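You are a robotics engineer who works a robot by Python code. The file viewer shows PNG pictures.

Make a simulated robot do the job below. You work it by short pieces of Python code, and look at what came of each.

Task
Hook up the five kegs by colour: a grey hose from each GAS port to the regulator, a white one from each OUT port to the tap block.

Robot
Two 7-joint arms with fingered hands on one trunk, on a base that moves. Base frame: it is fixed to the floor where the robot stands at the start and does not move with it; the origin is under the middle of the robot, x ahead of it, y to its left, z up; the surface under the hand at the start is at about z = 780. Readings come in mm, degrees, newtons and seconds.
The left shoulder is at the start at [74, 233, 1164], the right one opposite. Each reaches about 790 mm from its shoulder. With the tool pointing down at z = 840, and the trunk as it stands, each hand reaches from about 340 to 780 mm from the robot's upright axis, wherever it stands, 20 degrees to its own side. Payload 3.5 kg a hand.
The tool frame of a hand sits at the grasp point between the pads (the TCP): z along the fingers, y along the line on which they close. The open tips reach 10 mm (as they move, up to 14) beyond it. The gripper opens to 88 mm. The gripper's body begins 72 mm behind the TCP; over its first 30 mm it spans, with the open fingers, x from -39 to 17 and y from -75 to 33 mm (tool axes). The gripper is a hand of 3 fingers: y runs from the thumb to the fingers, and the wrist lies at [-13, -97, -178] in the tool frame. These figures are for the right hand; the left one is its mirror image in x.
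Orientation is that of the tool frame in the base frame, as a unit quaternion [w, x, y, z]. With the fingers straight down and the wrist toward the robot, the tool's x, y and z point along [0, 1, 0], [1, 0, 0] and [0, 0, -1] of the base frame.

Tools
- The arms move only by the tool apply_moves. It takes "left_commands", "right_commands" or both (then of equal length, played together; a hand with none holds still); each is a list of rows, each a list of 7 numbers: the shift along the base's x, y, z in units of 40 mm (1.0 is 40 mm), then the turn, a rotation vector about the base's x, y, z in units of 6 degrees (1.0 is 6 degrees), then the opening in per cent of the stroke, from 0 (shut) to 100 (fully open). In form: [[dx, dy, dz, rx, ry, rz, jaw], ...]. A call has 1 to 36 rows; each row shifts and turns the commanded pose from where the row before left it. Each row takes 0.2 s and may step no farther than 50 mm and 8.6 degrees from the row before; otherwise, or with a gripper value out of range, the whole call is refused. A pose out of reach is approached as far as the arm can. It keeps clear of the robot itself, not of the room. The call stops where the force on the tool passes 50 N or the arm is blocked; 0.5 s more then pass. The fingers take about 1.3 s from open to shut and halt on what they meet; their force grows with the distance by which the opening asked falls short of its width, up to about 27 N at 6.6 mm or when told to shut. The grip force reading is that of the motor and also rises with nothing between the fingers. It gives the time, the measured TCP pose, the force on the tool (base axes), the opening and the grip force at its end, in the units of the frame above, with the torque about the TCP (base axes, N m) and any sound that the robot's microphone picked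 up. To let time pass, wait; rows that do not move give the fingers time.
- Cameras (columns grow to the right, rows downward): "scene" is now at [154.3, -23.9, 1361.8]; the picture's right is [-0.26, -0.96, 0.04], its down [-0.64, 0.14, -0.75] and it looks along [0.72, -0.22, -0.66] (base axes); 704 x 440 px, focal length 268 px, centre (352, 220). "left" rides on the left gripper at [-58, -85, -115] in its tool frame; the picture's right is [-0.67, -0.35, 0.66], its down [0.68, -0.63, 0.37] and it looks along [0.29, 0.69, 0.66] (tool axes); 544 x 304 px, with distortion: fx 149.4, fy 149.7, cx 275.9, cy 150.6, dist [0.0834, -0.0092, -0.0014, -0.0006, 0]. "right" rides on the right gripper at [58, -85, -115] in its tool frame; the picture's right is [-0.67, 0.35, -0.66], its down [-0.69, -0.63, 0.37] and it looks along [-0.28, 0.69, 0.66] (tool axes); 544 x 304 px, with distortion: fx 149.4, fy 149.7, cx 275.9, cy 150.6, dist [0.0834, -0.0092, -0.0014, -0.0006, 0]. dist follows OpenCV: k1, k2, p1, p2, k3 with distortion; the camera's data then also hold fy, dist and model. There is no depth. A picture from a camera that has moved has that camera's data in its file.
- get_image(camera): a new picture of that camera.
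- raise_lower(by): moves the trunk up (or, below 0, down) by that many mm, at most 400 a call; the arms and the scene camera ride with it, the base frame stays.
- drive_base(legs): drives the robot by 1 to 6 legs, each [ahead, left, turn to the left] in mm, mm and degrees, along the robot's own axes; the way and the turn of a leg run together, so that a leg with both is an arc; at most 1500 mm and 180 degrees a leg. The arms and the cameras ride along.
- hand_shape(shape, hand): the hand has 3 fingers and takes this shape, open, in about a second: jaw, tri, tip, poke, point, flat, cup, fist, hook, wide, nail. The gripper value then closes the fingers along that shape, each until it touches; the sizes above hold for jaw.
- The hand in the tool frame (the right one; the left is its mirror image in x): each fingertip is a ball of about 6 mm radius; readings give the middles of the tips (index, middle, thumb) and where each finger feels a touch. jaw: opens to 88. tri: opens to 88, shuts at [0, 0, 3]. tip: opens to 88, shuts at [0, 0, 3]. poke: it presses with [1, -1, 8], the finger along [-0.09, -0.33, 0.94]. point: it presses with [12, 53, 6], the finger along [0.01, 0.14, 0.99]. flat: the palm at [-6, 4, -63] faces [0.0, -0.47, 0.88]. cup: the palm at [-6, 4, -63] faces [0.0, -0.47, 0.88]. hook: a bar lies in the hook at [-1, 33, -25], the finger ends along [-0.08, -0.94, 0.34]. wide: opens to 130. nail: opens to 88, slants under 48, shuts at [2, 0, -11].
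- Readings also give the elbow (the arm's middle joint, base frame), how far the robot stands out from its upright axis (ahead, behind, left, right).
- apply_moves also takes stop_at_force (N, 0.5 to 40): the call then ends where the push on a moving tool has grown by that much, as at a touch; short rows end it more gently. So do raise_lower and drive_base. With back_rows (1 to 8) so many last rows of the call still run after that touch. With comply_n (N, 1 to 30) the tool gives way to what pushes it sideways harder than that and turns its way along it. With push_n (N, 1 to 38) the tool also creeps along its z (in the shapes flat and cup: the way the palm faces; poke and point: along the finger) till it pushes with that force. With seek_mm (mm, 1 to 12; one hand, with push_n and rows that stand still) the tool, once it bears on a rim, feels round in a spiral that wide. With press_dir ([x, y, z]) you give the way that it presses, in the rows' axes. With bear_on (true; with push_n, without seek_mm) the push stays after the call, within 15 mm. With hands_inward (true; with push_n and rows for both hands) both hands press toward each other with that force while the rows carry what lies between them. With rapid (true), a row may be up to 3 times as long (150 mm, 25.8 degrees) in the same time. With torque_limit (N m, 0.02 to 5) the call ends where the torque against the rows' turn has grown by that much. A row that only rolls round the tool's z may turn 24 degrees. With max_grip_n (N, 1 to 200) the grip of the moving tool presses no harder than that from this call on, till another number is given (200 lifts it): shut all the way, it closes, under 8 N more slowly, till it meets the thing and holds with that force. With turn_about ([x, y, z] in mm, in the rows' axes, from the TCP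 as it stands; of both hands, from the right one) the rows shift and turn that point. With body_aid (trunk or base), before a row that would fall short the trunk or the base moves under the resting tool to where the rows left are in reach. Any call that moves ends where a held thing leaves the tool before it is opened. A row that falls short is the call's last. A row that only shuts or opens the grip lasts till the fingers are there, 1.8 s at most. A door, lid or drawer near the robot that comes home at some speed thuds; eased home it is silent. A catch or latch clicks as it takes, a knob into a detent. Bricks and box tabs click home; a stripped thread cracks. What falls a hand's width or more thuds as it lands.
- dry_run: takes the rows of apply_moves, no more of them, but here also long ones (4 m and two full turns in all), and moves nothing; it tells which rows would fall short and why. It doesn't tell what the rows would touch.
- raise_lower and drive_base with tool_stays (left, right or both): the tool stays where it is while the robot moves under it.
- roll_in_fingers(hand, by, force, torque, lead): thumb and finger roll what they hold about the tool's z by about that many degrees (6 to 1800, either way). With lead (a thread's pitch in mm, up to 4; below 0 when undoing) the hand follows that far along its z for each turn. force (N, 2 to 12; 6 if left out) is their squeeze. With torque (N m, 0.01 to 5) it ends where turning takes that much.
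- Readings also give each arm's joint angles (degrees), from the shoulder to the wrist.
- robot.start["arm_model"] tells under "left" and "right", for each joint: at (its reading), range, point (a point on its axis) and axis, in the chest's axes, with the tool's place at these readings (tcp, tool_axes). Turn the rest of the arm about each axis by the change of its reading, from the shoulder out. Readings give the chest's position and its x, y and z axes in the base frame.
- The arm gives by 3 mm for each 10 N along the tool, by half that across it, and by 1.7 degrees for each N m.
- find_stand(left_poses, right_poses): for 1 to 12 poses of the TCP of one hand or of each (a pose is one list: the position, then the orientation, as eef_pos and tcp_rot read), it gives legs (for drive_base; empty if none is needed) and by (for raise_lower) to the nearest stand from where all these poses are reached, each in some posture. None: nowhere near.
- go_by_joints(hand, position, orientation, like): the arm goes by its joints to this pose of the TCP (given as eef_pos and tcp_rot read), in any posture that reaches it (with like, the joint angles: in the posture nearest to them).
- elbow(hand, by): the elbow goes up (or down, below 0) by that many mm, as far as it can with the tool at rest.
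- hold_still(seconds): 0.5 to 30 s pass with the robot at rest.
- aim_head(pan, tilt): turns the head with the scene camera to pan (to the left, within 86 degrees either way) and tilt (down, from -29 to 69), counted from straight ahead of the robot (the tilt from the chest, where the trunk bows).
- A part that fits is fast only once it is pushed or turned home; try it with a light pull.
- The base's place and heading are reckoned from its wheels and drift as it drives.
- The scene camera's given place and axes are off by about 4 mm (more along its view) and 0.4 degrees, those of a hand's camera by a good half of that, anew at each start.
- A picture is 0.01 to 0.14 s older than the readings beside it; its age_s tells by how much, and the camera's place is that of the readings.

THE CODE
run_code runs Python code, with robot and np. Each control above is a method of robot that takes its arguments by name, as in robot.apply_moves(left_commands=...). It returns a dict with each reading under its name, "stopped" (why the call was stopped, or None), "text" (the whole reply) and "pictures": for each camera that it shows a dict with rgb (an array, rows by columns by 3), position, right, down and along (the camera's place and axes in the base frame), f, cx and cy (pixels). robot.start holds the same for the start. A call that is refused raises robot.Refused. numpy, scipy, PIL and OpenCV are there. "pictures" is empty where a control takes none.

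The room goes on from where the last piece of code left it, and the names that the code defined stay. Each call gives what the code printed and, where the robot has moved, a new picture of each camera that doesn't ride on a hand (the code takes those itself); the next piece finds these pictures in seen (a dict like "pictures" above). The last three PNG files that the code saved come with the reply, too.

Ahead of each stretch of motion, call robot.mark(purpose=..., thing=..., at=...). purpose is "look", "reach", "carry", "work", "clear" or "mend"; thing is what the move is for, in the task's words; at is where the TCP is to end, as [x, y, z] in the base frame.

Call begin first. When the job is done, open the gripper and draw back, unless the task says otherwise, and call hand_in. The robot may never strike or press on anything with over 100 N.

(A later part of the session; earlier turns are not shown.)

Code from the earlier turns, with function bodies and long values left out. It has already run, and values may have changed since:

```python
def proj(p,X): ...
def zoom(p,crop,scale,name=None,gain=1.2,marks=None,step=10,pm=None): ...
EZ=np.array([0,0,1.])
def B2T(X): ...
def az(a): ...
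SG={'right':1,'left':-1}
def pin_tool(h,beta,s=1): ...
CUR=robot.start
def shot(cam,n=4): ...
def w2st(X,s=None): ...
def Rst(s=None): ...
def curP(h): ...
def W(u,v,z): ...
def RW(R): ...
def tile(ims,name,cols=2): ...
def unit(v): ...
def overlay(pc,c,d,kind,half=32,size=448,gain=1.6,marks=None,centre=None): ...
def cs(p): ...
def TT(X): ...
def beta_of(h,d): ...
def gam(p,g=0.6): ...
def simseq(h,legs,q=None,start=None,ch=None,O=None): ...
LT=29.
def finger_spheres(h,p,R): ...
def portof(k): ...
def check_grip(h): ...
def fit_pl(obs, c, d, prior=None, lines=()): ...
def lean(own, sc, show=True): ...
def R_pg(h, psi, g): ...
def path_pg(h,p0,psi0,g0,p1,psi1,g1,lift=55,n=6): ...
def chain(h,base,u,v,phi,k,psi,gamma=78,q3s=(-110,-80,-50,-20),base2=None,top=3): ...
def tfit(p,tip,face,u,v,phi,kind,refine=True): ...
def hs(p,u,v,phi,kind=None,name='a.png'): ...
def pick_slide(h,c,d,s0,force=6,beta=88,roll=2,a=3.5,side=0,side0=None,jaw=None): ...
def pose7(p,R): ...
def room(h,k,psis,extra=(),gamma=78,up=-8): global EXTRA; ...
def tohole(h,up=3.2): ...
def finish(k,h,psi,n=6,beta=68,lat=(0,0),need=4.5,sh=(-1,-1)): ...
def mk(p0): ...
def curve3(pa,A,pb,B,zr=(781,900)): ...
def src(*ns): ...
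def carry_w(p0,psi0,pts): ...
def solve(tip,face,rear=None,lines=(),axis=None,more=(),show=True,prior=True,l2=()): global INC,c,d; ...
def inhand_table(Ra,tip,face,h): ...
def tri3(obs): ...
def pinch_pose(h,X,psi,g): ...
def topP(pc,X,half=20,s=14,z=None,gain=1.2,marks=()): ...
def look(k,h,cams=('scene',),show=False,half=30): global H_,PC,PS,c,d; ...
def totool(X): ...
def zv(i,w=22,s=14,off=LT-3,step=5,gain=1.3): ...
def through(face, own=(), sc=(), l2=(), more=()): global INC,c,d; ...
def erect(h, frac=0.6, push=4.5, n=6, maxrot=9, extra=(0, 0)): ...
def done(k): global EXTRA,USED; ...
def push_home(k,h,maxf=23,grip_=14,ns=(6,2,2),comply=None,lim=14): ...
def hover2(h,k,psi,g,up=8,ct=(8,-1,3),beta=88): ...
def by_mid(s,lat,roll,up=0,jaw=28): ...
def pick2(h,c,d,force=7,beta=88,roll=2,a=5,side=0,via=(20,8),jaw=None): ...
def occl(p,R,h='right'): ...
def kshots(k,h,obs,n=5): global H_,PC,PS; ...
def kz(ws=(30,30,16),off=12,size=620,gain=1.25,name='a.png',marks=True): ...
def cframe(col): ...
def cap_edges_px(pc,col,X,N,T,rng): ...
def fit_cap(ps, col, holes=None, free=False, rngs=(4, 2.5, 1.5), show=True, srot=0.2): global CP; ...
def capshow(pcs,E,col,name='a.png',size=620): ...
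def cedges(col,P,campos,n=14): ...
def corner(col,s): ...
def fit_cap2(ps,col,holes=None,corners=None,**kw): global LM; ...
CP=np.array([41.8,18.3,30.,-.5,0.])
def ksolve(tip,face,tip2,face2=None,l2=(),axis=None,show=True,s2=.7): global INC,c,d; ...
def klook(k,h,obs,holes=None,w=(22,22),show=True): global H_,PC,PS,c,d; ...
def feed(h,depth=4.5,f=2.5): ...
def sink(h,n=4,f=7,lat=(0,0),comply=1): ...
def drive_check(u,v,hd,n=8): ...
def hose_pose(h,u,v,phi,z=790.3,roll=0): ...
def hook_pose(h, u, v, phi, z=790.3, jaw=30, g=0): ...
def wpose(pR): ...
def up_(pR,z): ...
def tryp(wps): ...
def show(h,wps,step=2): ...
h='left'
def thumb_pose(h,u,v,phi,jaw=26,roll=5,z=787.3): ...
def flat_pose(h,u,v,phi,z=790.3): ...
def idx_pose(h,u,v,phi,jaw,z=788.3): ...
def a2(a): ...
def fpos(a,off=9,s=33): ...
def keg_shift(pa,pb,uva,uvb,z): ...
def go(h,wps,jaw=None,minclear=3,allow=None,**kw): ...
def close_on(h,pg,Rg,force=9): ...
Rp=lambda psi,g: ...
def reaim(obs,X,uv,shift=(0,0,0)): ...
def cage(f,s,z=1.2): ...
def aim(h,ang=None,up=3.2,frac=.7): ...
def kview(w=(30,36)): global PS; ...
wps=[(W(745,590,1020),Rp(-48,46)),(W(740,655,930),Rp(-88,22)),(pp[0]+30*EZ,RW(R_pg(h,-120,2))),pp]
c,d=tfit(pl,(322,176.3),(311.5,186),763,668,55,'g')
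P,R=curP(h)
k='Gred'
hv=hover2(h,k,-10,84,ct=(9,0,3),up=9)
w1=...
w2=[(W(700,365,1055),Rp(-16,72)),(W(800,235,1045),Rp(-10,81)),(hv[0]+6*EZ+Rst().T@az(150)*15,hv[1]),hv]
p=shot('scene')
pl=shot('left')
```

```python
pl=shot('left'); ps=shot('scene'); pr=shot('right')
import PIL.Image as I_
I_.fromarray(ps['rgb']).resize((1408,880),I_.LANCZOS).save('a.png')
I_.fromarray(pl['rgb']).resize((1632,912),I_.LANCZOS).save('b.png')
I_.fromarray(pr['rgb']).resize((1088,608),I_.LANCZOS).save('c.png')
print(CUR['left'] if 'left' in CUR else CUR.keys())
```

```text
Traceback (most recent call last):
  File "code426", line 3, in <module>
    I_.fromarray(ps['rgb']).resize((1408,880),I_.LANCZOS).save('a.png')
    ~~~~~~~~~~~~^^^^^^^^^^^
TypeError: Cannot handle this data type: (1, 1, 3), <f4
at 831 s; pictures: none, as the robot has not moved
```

```python
def sv(p,name,s=2,g=.85):
    a=np.clip(255*(np.clip(p['rgb'],0,255)/255.)**g,0,255).astype(np.uint8); I_.fromarray(a).resize((a.shape[1]*s,a.shape[0]*s),I_.LANCZOS).save(name)
sv(ps,'a.png',2); sv(pl,'b.png',3); sv(pr,'c.png',2)
print({k_:v for k_,v in CUR.items() if k_ not in('text','pictures')})
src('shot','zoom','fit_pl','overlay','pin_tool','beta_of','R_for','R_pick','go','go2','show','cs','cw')
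```

```text
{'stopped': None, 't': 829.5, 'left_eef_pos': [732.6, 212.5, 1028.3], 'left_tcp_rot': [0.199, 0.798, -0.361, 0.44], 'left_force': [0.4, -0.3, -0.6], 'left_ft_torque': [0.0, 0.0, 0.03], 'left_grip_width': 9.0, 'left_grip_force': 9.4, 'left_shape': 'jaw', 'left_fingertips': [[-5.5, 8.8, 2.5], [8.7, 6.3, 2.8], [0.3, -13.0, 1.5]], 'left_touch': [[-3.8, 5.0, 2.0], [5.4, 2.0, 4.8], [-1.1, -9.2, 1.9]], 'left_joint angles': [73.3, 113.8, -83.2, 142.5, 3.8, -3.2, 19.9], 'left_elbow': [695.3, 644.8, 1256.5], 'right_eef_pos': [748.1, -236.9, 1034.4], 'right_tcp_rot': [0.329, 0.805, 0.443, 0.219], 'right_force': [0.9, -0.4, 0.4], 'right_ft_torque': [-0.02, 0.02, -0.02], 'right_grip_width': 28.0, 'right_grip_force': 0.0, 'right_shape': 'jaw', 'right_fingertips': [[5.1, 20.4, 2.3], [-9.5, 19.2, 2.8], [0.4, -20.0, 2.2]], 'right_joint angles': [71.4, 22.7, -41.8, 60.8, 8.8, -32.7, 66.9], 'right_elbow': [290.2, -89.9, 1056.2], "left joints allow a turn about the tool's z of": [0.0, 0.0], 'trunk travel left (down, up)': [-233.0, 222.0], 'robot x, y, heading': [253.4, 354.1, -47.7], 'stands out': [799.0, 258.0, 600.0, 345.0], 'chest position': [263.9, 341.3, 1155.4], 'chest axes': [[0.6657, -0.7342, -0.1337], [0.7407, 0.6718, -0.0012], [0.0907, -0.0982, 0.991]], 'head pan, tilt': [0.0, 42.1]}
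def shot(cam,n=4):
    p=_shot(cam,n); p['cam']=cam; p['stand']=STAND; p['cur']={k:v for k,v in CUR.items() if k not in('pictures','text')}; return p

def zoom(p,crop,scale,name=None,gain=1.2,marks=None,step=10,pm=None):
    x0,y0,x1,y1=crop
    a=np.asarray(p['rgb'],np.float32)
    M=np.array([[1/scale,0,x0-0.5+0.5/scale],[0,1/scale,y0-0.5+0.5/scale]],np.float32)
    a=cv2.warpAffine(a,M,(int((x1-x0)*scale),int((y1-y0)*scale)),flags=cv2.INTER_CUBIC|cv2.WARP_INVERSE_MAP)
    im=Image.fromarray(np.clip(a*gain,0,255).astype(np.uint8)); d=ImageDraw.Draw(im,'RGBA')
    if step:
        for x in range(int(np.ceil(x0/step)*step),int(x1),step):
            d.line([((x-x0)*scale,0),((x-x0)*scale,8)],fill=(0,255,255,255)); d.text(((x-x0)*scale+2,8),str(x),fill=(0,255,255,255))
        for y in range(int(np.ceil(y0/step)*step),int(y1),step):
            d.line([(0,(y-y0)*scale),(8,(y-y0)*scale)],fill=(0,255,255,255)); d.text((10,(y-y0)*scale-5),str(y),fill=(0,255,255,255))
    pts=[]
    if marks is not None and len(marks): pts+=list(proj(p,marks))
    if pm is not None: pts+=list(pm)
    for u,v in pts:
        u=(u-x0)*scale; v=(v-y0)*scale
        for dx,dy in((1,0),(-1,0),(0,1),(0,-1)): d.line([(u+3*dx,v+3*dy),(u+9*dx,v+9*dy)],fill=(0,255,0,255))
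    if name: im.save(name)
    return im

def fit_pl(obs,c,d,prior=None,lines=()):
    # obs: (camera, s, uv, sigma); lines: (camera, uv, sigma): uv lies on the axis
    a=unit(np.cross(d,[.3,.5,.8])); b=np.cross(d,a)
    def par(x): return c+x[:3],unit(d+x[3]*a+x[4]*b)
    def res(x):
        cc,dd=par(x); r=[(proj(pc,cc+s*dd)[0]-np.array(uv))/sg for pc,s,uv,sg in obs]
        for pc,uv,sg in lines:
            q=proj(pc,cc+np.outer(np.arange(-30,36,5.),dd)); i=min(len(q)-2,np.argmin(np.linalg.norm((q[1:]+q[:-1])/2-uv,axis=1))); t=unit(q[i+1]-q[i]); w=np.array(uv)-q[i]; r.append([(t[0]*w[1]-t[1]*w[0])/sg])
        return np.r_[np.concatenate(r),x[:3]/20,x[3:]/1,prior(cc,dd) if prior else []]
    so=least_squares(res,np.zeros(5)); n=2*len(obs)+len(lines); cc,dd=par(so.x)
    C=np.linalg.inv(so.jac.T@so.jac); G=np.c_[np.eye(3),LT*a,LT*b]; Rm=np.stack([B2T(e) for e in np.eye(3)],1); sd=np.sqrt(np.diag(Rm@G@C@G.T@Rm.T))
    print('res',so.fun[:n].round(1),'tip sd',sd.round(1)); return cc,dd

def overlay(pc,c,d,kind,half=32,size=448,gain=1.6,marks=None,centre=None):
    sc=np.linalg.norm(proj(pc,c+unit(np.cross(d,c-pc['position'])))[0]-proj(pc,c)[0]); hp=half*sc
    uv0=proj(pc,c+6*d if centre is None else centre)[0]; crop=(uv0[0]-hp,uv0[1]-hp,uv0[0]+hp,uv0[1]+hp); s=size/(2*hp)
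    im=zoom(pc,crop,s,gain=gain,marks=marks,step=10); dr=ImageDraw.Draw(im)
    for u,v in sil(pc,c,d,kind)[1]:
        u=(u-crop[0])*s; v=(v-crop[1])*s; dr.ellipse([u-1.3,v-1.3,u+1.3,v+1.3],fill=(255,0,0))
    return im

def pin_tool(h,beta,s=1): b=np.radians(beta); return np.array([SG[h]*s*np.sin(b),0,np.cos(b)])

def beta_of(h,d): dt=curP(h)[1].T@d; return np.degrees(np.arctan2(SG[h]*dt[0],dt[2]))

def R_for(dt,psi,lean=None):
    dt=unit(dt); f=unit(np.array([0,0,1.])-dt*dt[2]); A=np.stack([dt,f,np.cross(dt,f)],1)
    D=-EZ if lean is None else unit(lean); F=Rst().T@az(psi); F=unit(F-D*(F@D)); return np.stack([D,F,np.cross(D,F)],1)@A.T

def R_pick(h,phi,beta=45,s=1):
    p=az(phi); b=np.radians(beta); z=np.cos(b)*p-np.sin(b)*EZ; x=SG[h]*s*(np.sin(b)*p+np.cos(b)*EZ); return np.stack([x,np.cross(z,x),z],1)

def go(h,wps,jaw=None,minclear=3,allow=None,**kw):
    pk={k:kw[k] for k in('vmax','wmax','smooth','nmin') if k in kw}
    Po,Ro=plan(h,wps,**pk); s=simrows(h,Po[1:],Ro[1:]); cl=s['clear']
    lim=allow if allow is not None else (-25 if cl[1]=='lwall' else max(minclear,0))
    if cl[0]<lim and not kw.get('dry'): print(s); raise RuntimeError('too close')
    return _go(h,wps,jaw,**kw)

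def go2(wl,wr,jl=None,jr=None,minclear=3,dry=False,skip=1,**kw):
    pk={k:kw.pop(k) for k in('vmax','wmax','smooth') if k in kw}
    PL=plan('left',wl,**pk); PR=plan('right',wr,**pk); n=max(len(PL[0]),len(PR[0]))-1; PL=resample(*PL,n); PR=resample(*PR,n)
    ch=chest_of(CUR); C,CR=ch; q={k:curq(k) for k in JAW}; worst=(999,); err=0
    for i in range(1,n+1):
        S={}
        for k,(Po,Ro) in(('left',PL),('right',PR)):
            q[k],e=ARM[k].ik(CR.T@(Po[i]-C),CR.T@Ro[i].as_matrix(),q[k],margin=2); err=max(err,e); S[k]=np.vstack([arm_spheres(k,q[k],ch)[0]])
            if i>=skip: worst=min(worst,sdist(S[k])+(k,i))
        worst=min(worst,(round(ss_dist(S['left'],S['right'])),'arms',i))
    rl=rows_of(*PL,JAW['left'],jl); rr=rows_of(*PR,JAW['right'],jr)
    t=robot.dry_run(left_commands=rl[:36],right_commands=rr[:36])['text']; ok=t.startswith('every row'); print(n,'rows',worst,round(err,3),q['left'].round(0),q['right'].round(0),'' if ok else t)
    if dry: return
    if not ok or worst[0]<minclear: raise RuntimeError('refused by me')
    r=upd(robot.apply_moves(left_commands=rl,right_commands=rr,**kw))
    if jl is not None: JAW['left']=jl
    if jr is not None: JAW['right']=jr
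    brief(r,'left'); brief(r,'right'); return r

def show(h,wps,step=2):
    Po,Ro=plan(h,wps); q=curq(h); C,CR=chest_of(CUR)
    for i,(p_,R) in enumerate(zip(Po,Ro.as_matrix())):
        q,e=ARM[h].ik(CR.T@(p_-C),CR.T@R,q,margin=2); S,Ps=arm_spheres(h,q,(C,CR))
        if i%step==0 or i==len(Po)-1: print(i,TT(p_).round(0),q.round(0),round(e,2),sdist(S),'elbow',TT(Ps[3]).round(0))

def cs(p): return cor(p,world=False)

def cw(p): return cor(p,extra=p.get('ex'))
at 831 s; pictures: a.png, b.png, c.png
```

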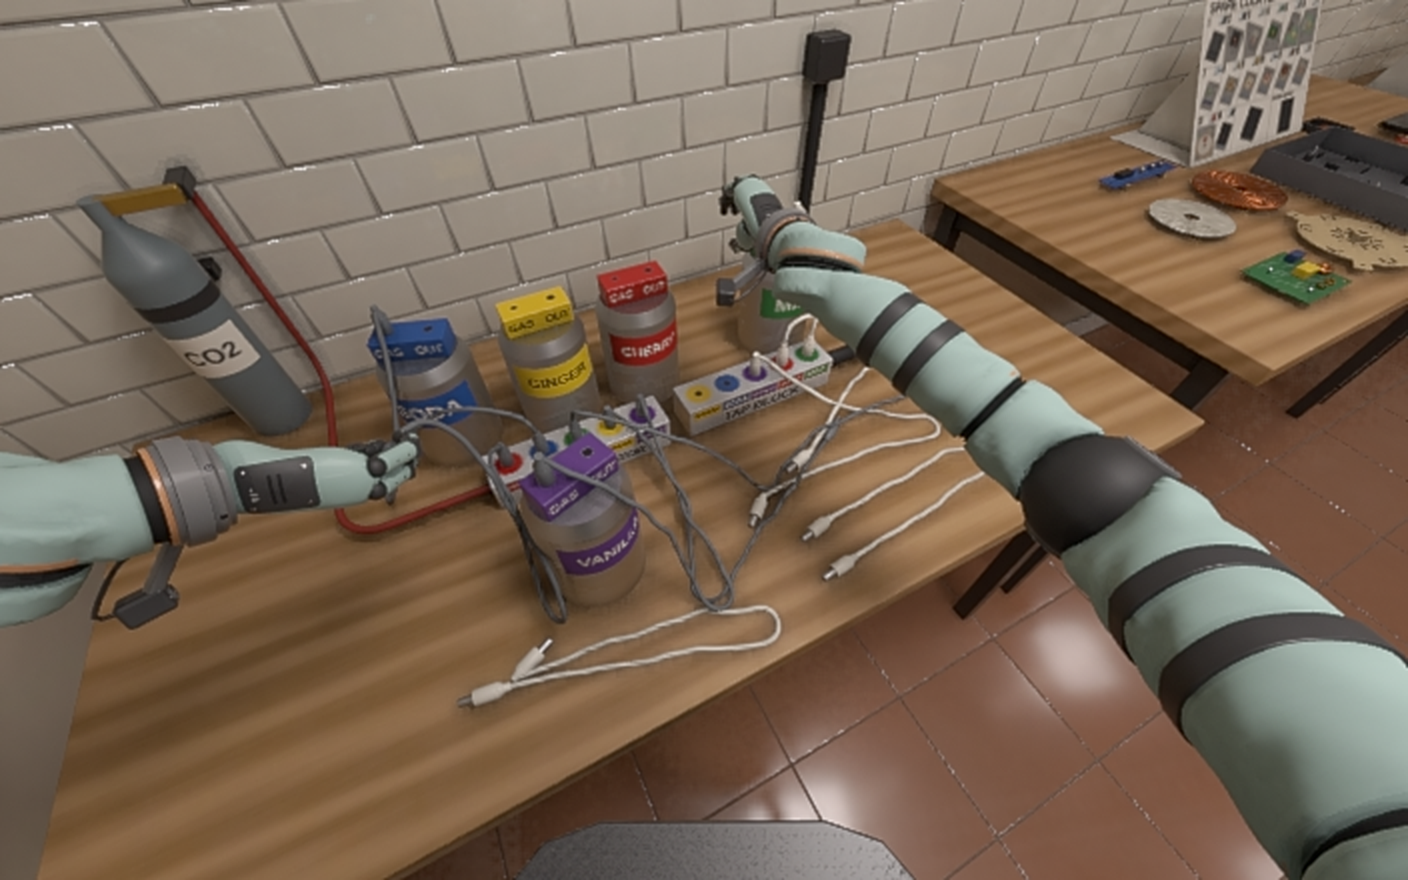

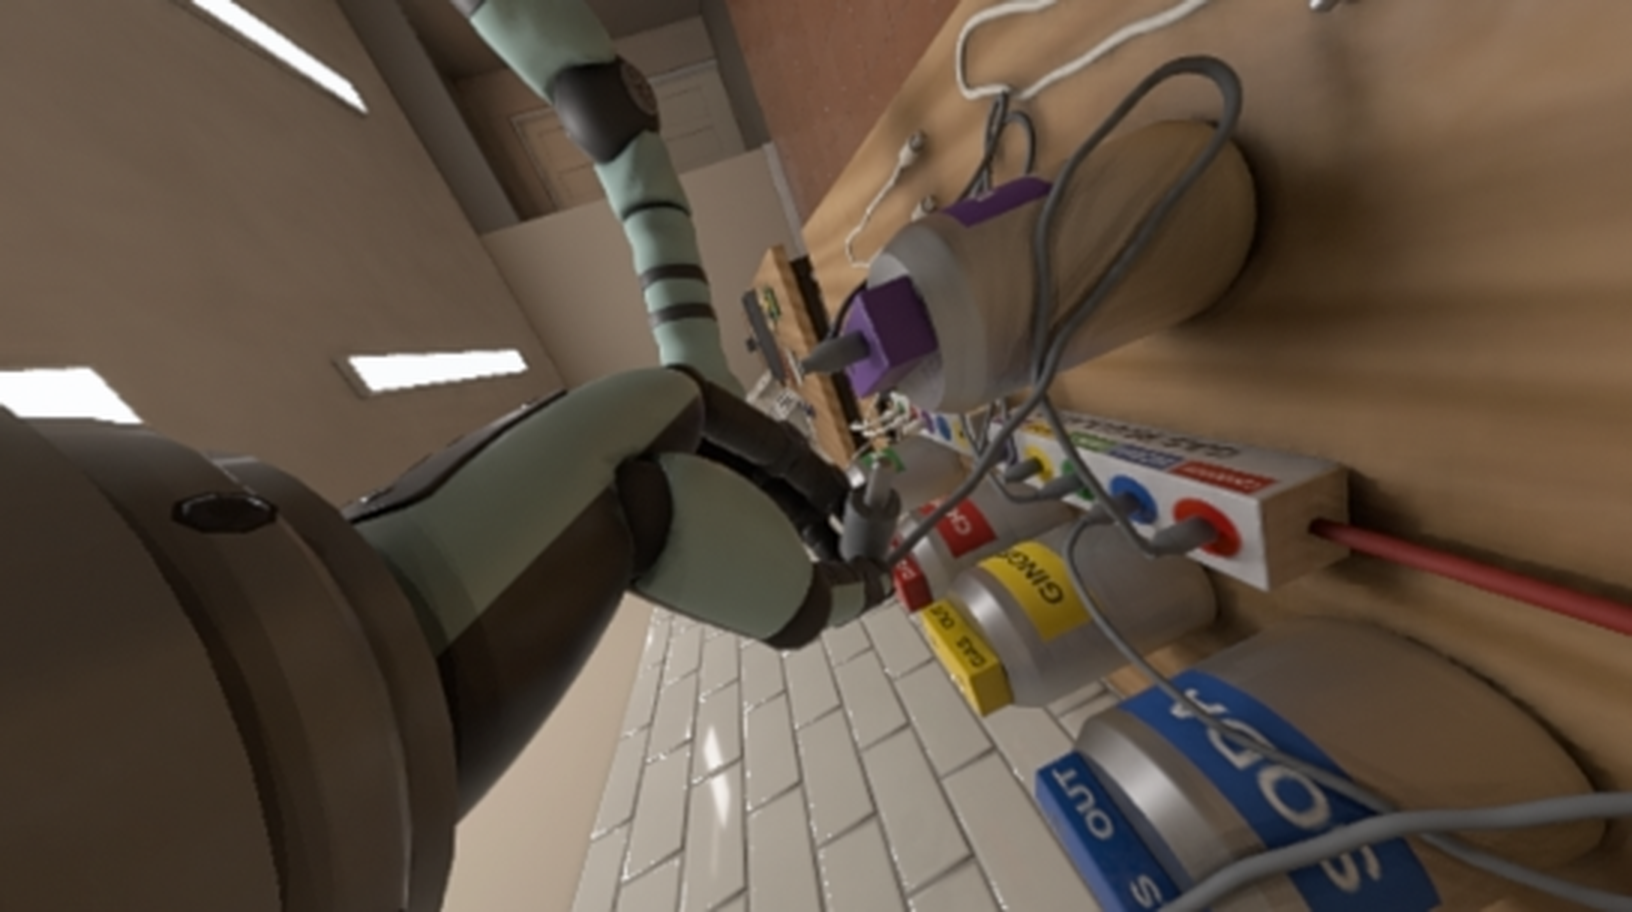

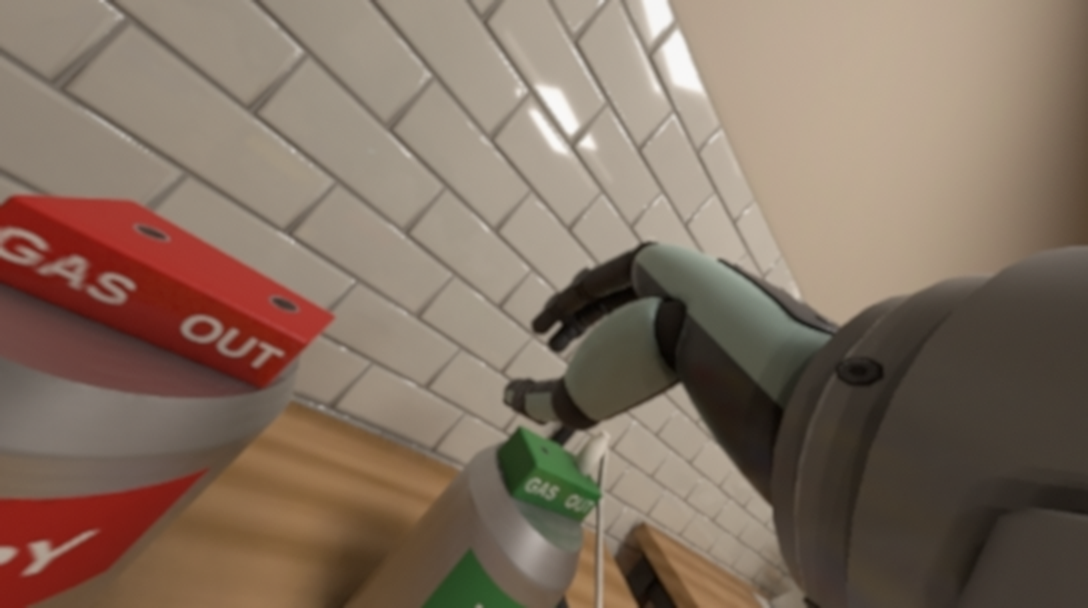

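```python
pl=shot('left',6); ps=shot('scene',6)
pp,RR=curP('left')
a=cs(pl); b=cs(ps)
u,v=proj(b,pp)[0].round()
tile([zoom(gam(a,.7),(265,140,315,200),14,step=5,gain=1.3),zoom(gam(b,.8),(u-25,v-30,u+25,v+30),14,step=5,gain=1.1)],'a.png',2)
for be in (88,110,130,150):
    dd=RR@pin_tool('left',be); cc=pp+RR@np.array([8*SG['left'],-1,3]); print(be,proj(a,np.array([cc+LT*dd,cc+13*dd,cc-12*dd])).round(1).tolist(),proj(b,np.array([cc+LT*dd,cc+13*dd,cc-24*dd])).round(1).tolist())
print(SG)
```

```text
88 [[316.7, 156.7], [303.8, 167.9], [285.2, 184.2]] [[200.5, 244.0], [198.8, 235.3], [194.5, 214.3]]
110 [[309.2, 153.8], [300.4, 166.9], [288.4, 184.7]] [[196.7, 245.6], [197.0, 235.9], [197.8, 213.6]]
130 [[299.6, 154.2], [296.3, 167.3], [291.9, 184.2]] [[193.1, 244.9], [195.5, 235.5], [200.6, 214.8]]
150 [[288.7, 157.8], [291.8, 168.8], [295.6, 182.9]] [[189.9, 242.0], [194.1, 234.1], [203.0, 217.5]]
{'right': 1, 'left': -1}
at 831 s; pictures: a.png
```

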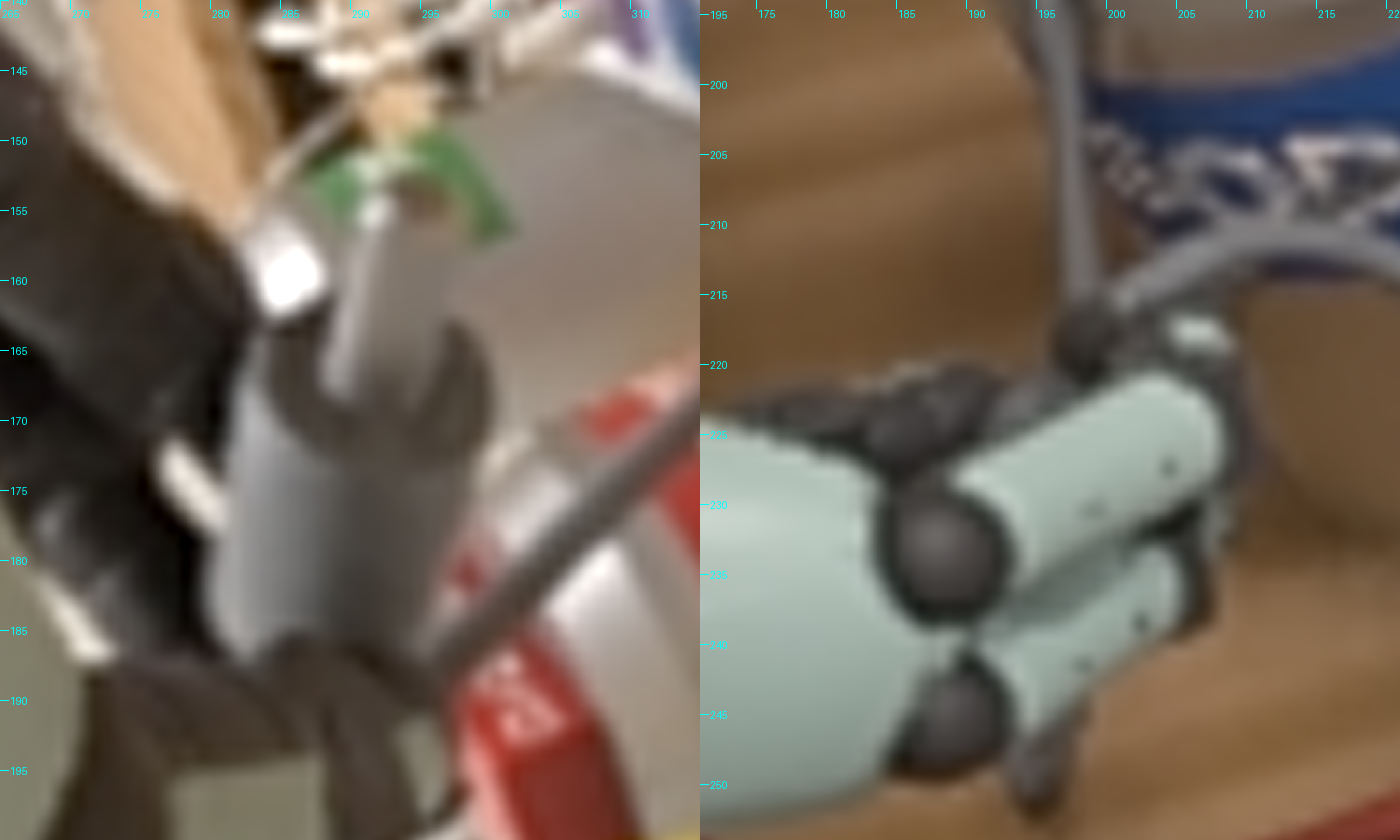

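```python
h='left'; KIND='g'
c=pp+RR@np.array([-8,-1,3.]); d=RR@pin_tool(h,130)
c,d=fit_pl([(a,LT,(294.3,155.5),.5),(a,13,(291.8,167.3),.5),(b,LT,(195,251),1.0)],c,d,lines=[(a,(288,185),.8),(b,(196.3,246),.6)])
print('ct',(RR.T@(c-pp)).round(1),'dt',(RR.T@d).round(2),'beta',beta_of(h,d),'dir',B2T(d).round(2))
tile([overlay(gam(p,.8),c,d,KIND,size=600,centre=c+8*d,gain=1.2,half=38) for p in (a,b)],'a.png',2)
```

```text
res [ 1.1 -3.  -0.   0.6  0.3 -8.1  0.1 -2.5] tip sd [0.6 0.8 0.4]
ct [-3.9  1.   2.2] dt [-0.79  0.07 -0.61] beta 127.61544279878389 dir [-0.86  0.39 -0.34]
at 831 s; pictures: a.png
```

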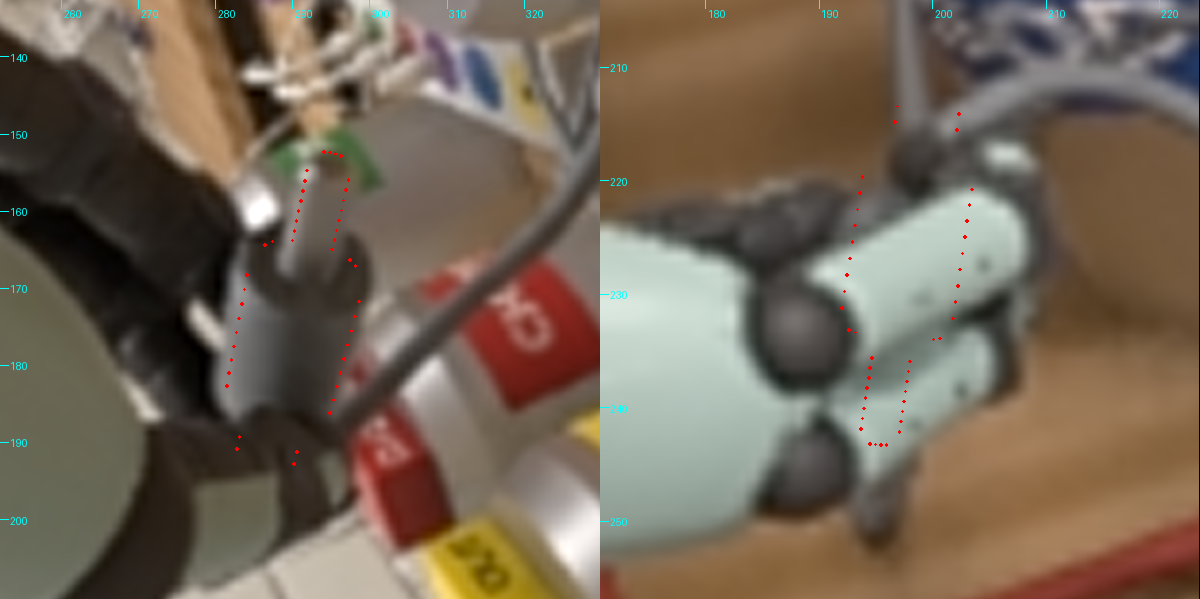

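```python
T_=np.array(CUR['left_touch']); mid=(T_[0]+T_[2])/2
def pri(c,d):
    e=pp+RR@mid-c; return (e-d*(e@d))/1.0
c,d=fit_pl([(a,LT,(294.0,155.3),.5),(a,13,(291.6,167.3),.5)],c,d,lines=[(a,(288,185),.8)],prior=pri)
ct=RR.T@(c-pp); dt=RR.T@d
print('ct',ct.round(1),'dt',dt.round(2),'beta',beta_of(h,d),'dir',B2T(d).round(2),'pinch at s',((pp+RR@mid-c)@d).round(1))
print(proj(b,np.array([c+LT*d,c+13*d,c-24*d])).round(1))
tile([overlay(gam(p,.8),c,d,KIND,size=600,centre=c+8*d,gain=1.2,half=38) for p in (a,b)],'a.png',2)
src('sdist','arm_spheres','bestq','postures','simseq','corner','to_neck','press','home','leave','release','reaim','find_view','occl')
```

```text
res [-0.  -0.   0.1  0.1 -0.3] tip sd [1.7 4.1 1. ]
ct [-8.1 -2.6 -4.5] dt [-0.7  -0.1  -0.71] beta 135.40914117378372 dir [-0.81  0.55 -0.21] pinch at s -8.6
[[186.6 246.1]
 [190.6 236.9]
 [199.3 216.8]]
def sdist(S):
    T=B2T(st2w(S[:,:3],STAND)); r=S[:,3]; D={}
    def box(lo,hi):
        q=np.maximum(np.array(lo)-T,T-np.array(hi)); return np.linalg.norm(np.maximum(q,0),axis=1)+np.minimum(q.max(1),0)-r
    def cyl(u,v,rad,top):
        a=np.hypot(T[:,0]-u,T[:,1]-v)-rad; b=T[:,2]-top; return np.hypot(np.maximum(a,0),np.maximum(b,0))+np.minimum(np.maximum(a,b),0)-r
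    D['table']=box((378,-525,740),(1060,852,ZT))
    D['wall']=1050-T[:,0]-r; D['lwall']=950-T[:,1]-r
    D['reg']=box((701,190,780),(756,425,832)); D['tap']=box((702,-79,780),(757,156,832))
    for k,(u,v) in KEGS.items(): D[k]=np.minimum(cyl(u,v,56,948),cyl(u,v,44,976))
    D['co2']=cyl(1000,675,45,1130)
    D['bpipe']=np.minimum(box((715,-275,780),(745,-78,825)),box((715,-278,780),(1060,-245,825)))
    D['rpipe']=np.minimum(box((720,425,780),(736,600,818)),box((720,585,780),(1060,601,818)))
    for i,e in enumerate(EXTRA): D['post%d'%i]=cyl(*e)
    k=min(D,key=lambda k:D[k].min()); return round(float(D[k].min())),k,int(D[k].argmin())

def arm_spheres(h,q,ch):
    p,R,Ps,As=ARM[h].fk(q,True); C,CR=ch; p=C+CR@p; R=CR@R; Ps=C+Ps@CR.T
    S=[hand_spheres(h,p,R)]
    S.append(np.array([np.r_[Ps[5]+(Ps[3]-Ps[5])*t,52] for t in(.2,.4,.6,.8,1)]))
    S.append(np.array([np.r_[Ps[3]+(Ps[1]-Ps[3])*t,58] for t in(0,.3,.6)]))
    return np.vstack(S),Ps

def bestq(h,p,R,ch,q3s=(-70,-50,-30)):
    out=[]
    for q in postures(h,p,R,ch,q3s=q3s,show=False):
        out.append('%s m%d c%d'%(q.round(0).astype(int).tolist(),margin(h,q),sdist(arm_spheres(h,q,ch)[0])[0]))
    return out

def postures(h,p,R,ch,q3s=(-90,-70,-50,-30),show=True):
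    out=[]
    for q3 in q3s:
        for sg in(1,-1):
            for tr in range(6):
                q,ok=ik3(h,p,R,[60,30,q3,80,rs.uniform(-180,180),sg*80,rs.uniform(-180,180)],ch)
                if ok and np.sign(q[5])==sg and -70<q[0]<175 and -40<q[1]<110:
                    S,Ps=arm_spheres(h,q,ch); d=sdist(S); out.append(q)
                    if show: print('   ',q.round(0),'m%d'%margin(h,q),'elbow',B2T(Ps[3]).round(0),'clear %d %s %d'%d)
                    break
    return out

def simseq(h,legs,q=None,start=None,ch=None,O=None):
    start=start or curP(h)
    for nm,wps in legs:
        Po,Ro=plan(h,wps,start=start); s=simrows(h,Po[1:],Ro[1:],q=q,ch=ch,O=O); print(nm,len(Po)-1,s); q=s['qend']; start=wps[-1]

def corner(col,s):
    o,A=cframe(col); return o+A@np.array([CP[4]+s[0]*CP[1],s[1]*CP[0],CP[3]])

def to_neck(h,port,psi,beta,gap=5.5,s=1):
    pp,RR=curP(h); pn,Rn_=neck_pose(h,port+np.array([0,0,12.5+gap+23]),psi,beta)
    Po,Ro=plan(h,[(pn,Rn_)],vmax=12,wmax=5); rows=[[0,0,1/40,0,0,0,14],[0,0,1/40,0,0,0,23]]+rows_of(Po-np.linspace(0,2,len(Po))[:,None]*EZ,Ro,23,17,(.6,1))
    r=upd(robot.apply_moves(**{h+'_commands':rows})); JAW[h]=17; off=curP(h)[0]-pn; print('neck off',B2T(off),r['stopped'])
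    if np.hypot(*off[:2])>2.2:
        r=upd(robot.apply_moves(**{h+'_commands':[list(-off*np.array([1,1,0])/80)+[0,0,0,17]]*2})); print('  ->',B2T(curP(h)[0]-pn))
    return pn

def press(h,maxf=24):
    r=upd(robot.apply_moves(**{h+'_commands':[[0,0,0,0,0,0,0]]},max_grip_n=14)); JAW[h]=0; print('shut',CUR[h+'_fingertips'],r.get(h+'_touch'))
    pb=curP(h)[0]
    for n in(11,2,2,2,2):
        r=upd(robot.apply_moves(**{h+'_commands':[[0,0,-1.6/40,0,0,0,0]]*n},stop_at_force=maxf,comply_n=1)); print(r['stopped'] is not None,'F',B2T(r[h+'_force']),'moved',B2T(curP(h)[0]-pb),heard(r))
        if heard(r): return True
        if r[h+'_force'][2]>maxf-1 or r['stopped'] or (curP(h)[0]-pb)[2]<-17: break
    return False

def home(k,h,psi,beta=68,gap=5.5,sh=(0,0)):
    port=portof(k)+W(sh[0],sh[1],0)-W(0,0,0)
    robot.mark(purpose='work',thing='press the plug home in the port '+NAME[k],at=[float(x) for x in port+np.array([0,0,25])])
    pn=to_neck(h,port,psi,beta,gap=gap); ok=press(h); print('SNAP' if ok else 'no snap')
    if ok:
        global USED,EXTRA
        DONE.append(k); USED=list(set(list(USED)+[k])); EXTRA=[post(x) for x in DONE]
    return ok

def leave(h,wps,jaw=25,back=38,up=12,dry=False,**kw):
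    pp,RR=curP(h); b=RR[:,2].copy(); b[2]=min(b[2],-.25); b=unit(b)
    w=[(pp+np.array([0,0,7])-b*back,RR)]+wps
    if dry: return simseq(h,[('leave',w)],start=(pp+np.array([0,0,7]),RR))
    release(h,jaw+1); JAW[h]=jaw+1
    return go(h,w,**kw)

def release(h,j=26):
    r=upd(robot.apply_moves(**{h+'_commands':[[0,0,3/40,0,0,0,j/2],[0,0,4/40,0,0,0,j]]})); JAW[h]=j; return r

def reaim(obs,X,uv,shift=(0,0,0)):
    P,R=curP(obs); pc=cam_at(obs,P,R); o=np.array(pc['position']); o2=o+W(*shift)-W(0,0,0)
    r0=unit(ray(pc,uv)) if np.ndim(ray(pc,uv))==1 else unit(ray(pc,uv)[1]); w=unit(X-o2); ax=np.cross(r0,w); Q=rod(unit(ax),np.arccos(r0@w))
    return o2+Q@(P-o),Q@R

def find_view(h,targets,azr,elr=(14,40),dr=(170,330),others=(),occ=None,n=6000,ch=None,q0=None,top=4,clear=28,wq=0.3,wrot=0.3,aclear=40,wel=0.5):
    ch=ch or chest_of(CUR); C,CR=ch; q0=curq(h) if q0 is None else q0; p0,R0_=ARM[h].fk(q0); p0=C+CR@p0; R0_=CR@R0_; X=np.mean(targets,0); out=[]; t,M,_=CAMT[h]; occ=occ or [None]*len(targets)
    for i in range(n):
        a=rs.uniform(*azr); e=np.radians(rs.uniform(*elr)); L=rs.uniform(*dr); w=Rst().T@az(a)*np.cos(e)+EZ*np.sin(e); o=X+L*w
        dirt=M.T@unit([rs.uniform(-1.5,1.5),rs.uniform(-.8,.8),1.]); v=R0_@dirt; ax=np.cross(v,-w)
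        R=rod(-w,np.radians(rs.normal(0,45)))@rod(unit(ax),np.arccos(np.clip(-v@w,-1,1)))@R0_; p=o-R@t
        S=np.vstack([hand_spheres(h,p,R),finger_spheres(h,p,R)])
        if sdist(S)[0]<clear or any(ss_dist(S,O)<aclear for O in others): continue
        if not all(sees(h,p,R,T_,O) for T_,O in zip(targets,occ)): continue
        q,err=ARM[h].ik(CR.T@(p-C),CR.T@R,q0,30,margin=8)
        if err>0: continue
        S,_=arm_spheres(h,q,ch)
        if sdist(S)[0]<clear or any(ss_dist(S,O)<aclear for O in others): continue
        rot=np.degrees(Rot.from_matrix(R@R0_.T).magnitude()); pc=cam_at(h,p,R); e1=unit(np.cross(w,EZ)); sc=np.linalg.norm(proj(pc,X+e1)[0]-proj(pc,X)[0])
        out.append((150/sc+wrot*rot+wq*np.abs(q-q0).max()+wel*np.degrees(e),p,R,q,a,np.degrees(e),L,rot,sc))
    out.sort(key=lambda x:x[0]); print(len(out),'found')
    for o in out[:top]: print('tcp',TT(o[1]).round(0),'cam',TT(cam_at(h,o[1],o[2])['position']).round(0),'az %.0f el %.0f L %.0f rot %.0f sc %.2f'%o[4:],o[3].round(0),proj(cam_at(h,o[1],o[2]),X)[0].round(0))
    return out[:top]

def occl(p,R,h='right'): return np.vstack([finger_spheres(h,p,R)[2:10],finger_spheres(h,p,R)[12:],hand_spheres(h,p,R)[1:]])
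at 831 s; pictures: a.png
```

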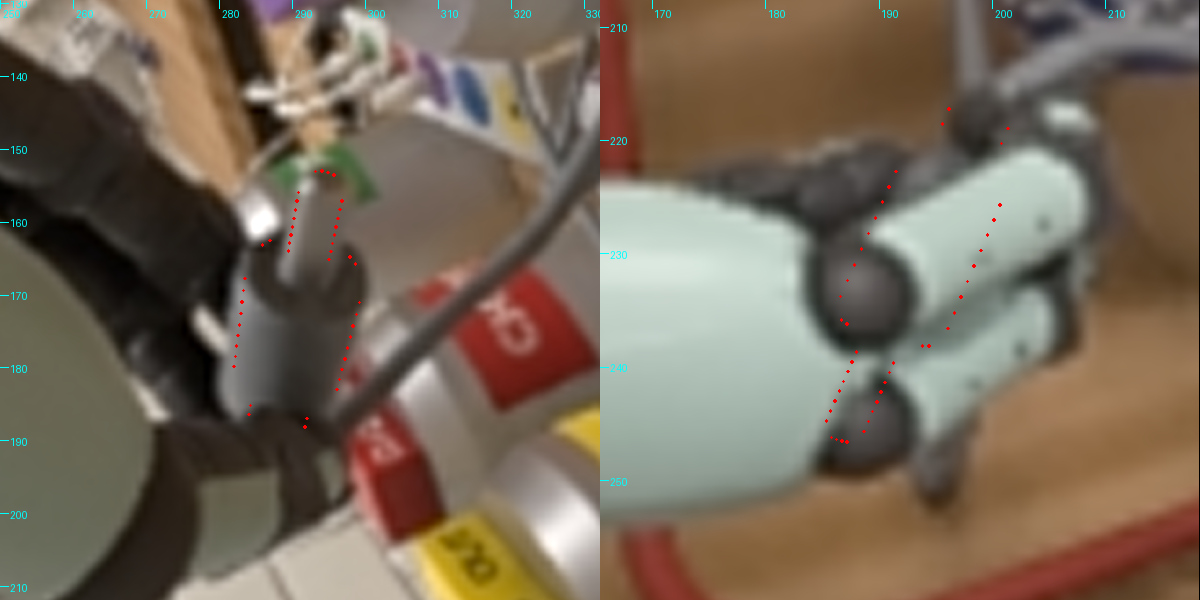

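```python
F_=np.array([pp+RR@np.array(f) for f in CUR['left_fingertips']]); print(proj(b,F_).round(1), proj(b,pp).round(1), TT(np.array(b['position'])).round(0), 'view in tool',(RR.T@unit(pp-np.array(b['position']))).round(2))
S=finger_spheres(h,pp,RR); print(S.shape)
tile([zoom(gam(b,.8),(170,200,230,260),14,step=5,gain=1.1,marks=F_),zoom(gam(a,.7),(250,140,310,210),12,step=5,gain=1.3,marks=F_)],'a.png',2)
```

```text
[[202.8 226.8]
 [199.9 218.5]
 [188.7 223.5]] [[196.1 224.1]] [ 248.  370. 1367.] view in tool [-0.28 -0.51  0.81]
(17, 4)
at 831 s; pictures: a.png
```

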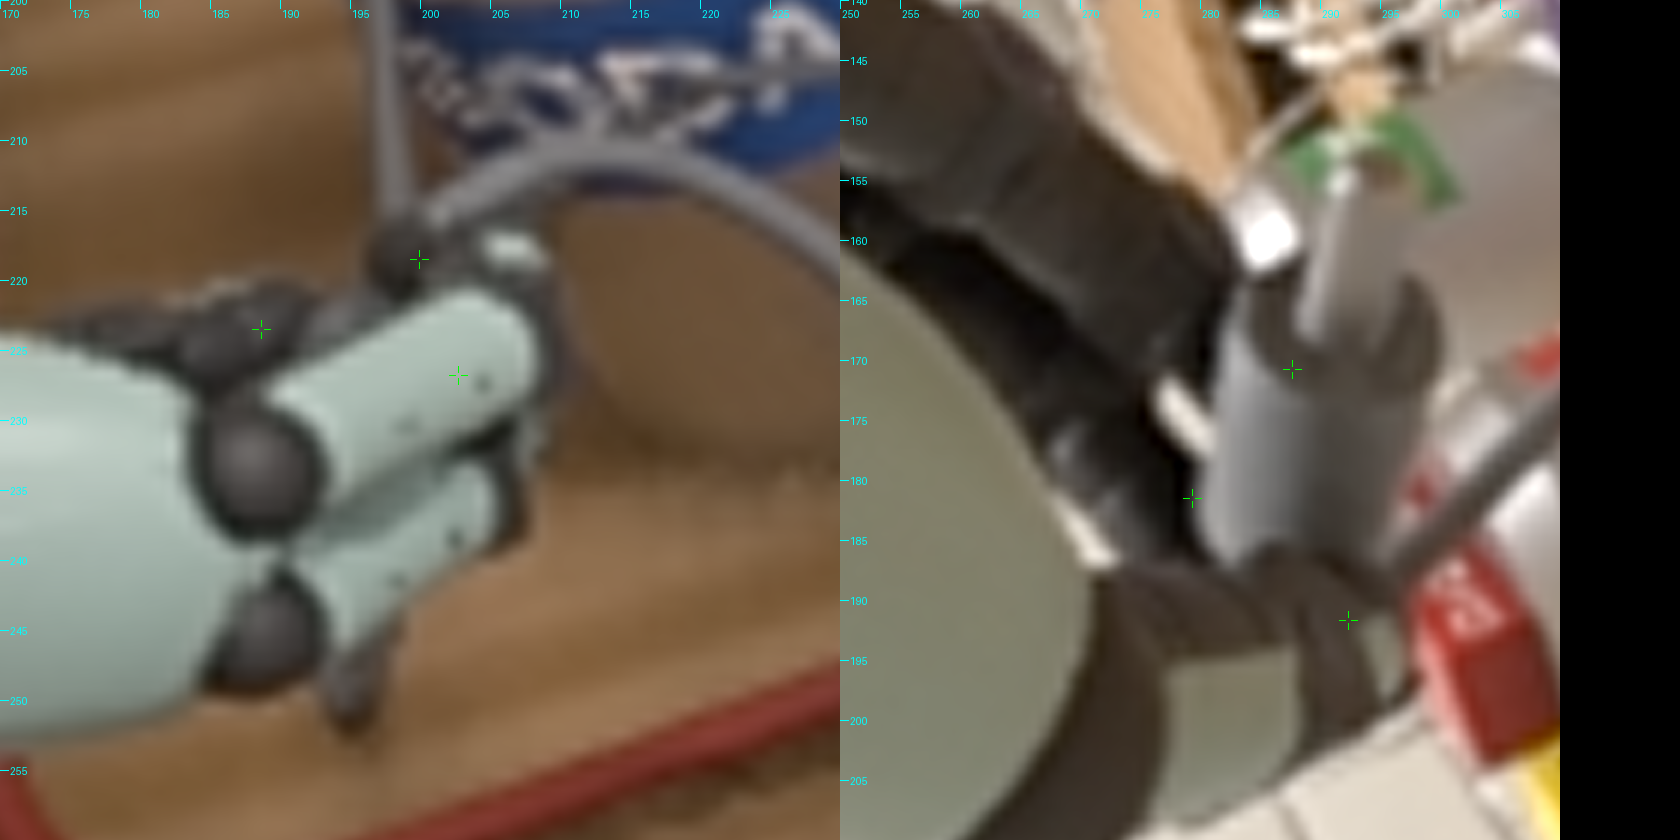

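```python
print(CP); 
for s in ((-1,1),(-1,-1),(1,1),(1,-1)): print(s,TT(w2st(corner('red',s))).round(1))
print(TT(portof('Gred')).round(1),TT(portof('Ored')).round(1))
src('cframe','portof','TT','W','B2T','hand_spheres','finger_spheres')
Hg=portof('Gred'); o_,A_=cframe('red'); back=Rst().T@A_[:,0]; print('cap back dir',B2T(back).round(2))
tiptool=ct+LT*dt; print(tiptool.round(1))
for psi in (-25,-15,-5):
  for g in (80,86):
    R=Rp(psi,g); tipw=Hg+back*(CP[1]+CP[4]+9)+10*EZ; p=tipw-R@tiptool
    print(psi,g,TT(p).round(0)); 
    simseq(h,[('carry',[(W(700,385,1055),Rp(-18,72)),(W(810,250,1045),Rp(psi,g-2)),(p,R)]),('down',[(p-16*EZ,R)])])
```

```text
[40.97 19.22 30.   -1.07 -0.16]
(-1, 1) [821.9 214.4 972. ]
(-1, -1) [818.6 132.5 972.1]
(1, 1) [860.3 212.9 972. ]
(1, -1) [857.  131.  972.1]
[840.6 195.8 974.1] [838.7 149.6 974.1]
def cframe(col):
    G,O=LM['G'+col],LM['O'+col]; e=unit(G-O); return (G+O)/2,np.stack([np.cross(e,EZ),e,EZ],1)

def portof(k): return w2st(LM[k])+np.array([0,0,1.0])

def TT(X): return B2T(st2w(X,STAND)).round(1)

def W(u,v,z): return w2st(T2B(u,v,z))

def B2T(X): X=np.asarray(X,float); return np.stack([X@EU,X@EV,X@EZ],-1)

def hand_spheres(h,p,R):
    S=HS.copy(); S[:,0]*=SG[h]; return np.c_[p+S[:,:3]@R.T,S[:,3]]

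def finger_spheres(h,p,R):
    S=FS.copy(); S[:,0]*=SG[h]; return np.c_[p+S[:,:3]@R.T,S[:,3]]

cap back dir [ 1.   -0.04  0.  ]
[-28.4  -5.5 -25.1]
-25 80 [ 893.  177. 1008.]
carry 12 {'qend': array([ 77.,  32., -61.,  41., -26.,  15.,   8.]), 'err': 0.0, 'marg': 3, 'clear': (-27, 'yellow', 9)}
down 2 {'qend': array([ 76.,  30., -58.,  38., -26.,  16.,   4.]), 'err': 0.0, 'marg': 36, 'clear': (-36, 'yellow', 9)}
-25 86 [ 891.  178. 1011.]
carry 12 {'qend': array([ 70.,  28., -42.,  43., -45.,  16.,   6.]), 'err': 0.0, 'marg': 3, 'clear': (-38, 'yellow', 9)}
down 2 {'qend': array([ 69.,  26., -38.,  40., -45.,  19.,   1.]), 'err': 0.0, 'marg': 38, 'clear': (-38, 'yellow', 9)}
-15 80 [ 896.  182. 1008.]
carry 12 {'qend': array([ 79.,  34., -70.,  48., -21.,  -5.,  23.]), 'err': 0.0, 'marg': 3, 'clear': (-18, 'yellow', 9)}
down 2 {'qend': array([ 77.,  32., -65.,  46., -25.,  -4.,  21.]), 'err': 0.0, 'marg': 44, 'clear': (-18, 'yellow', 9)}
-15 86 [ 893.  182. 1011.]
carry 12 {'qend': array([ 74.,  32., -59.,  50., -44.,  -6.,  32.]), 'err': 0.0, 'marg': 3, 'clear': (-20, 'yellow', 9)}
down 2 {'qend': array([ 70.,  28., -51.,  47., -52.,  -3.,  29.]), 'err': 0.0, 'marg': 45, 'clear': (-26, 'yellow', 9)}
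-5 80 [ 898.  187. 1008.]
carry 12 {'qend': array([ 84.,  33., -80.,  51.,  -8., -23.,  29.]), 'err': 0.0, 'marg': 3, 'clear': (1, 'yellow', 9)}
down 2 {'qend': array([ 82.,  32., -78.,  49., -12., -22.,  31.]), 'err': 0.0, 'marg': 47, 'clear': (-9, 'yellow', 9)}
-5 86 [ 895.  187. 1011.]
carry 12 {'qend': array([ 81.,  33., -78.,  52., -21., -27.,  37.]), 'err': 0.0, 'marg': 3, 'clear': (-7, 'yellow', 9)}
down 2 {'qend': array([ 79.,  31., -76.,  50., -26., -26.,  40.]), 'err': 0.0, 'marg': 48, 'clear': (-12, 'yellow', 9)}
at 831 s; pictures: none, as the robot has not moved
```

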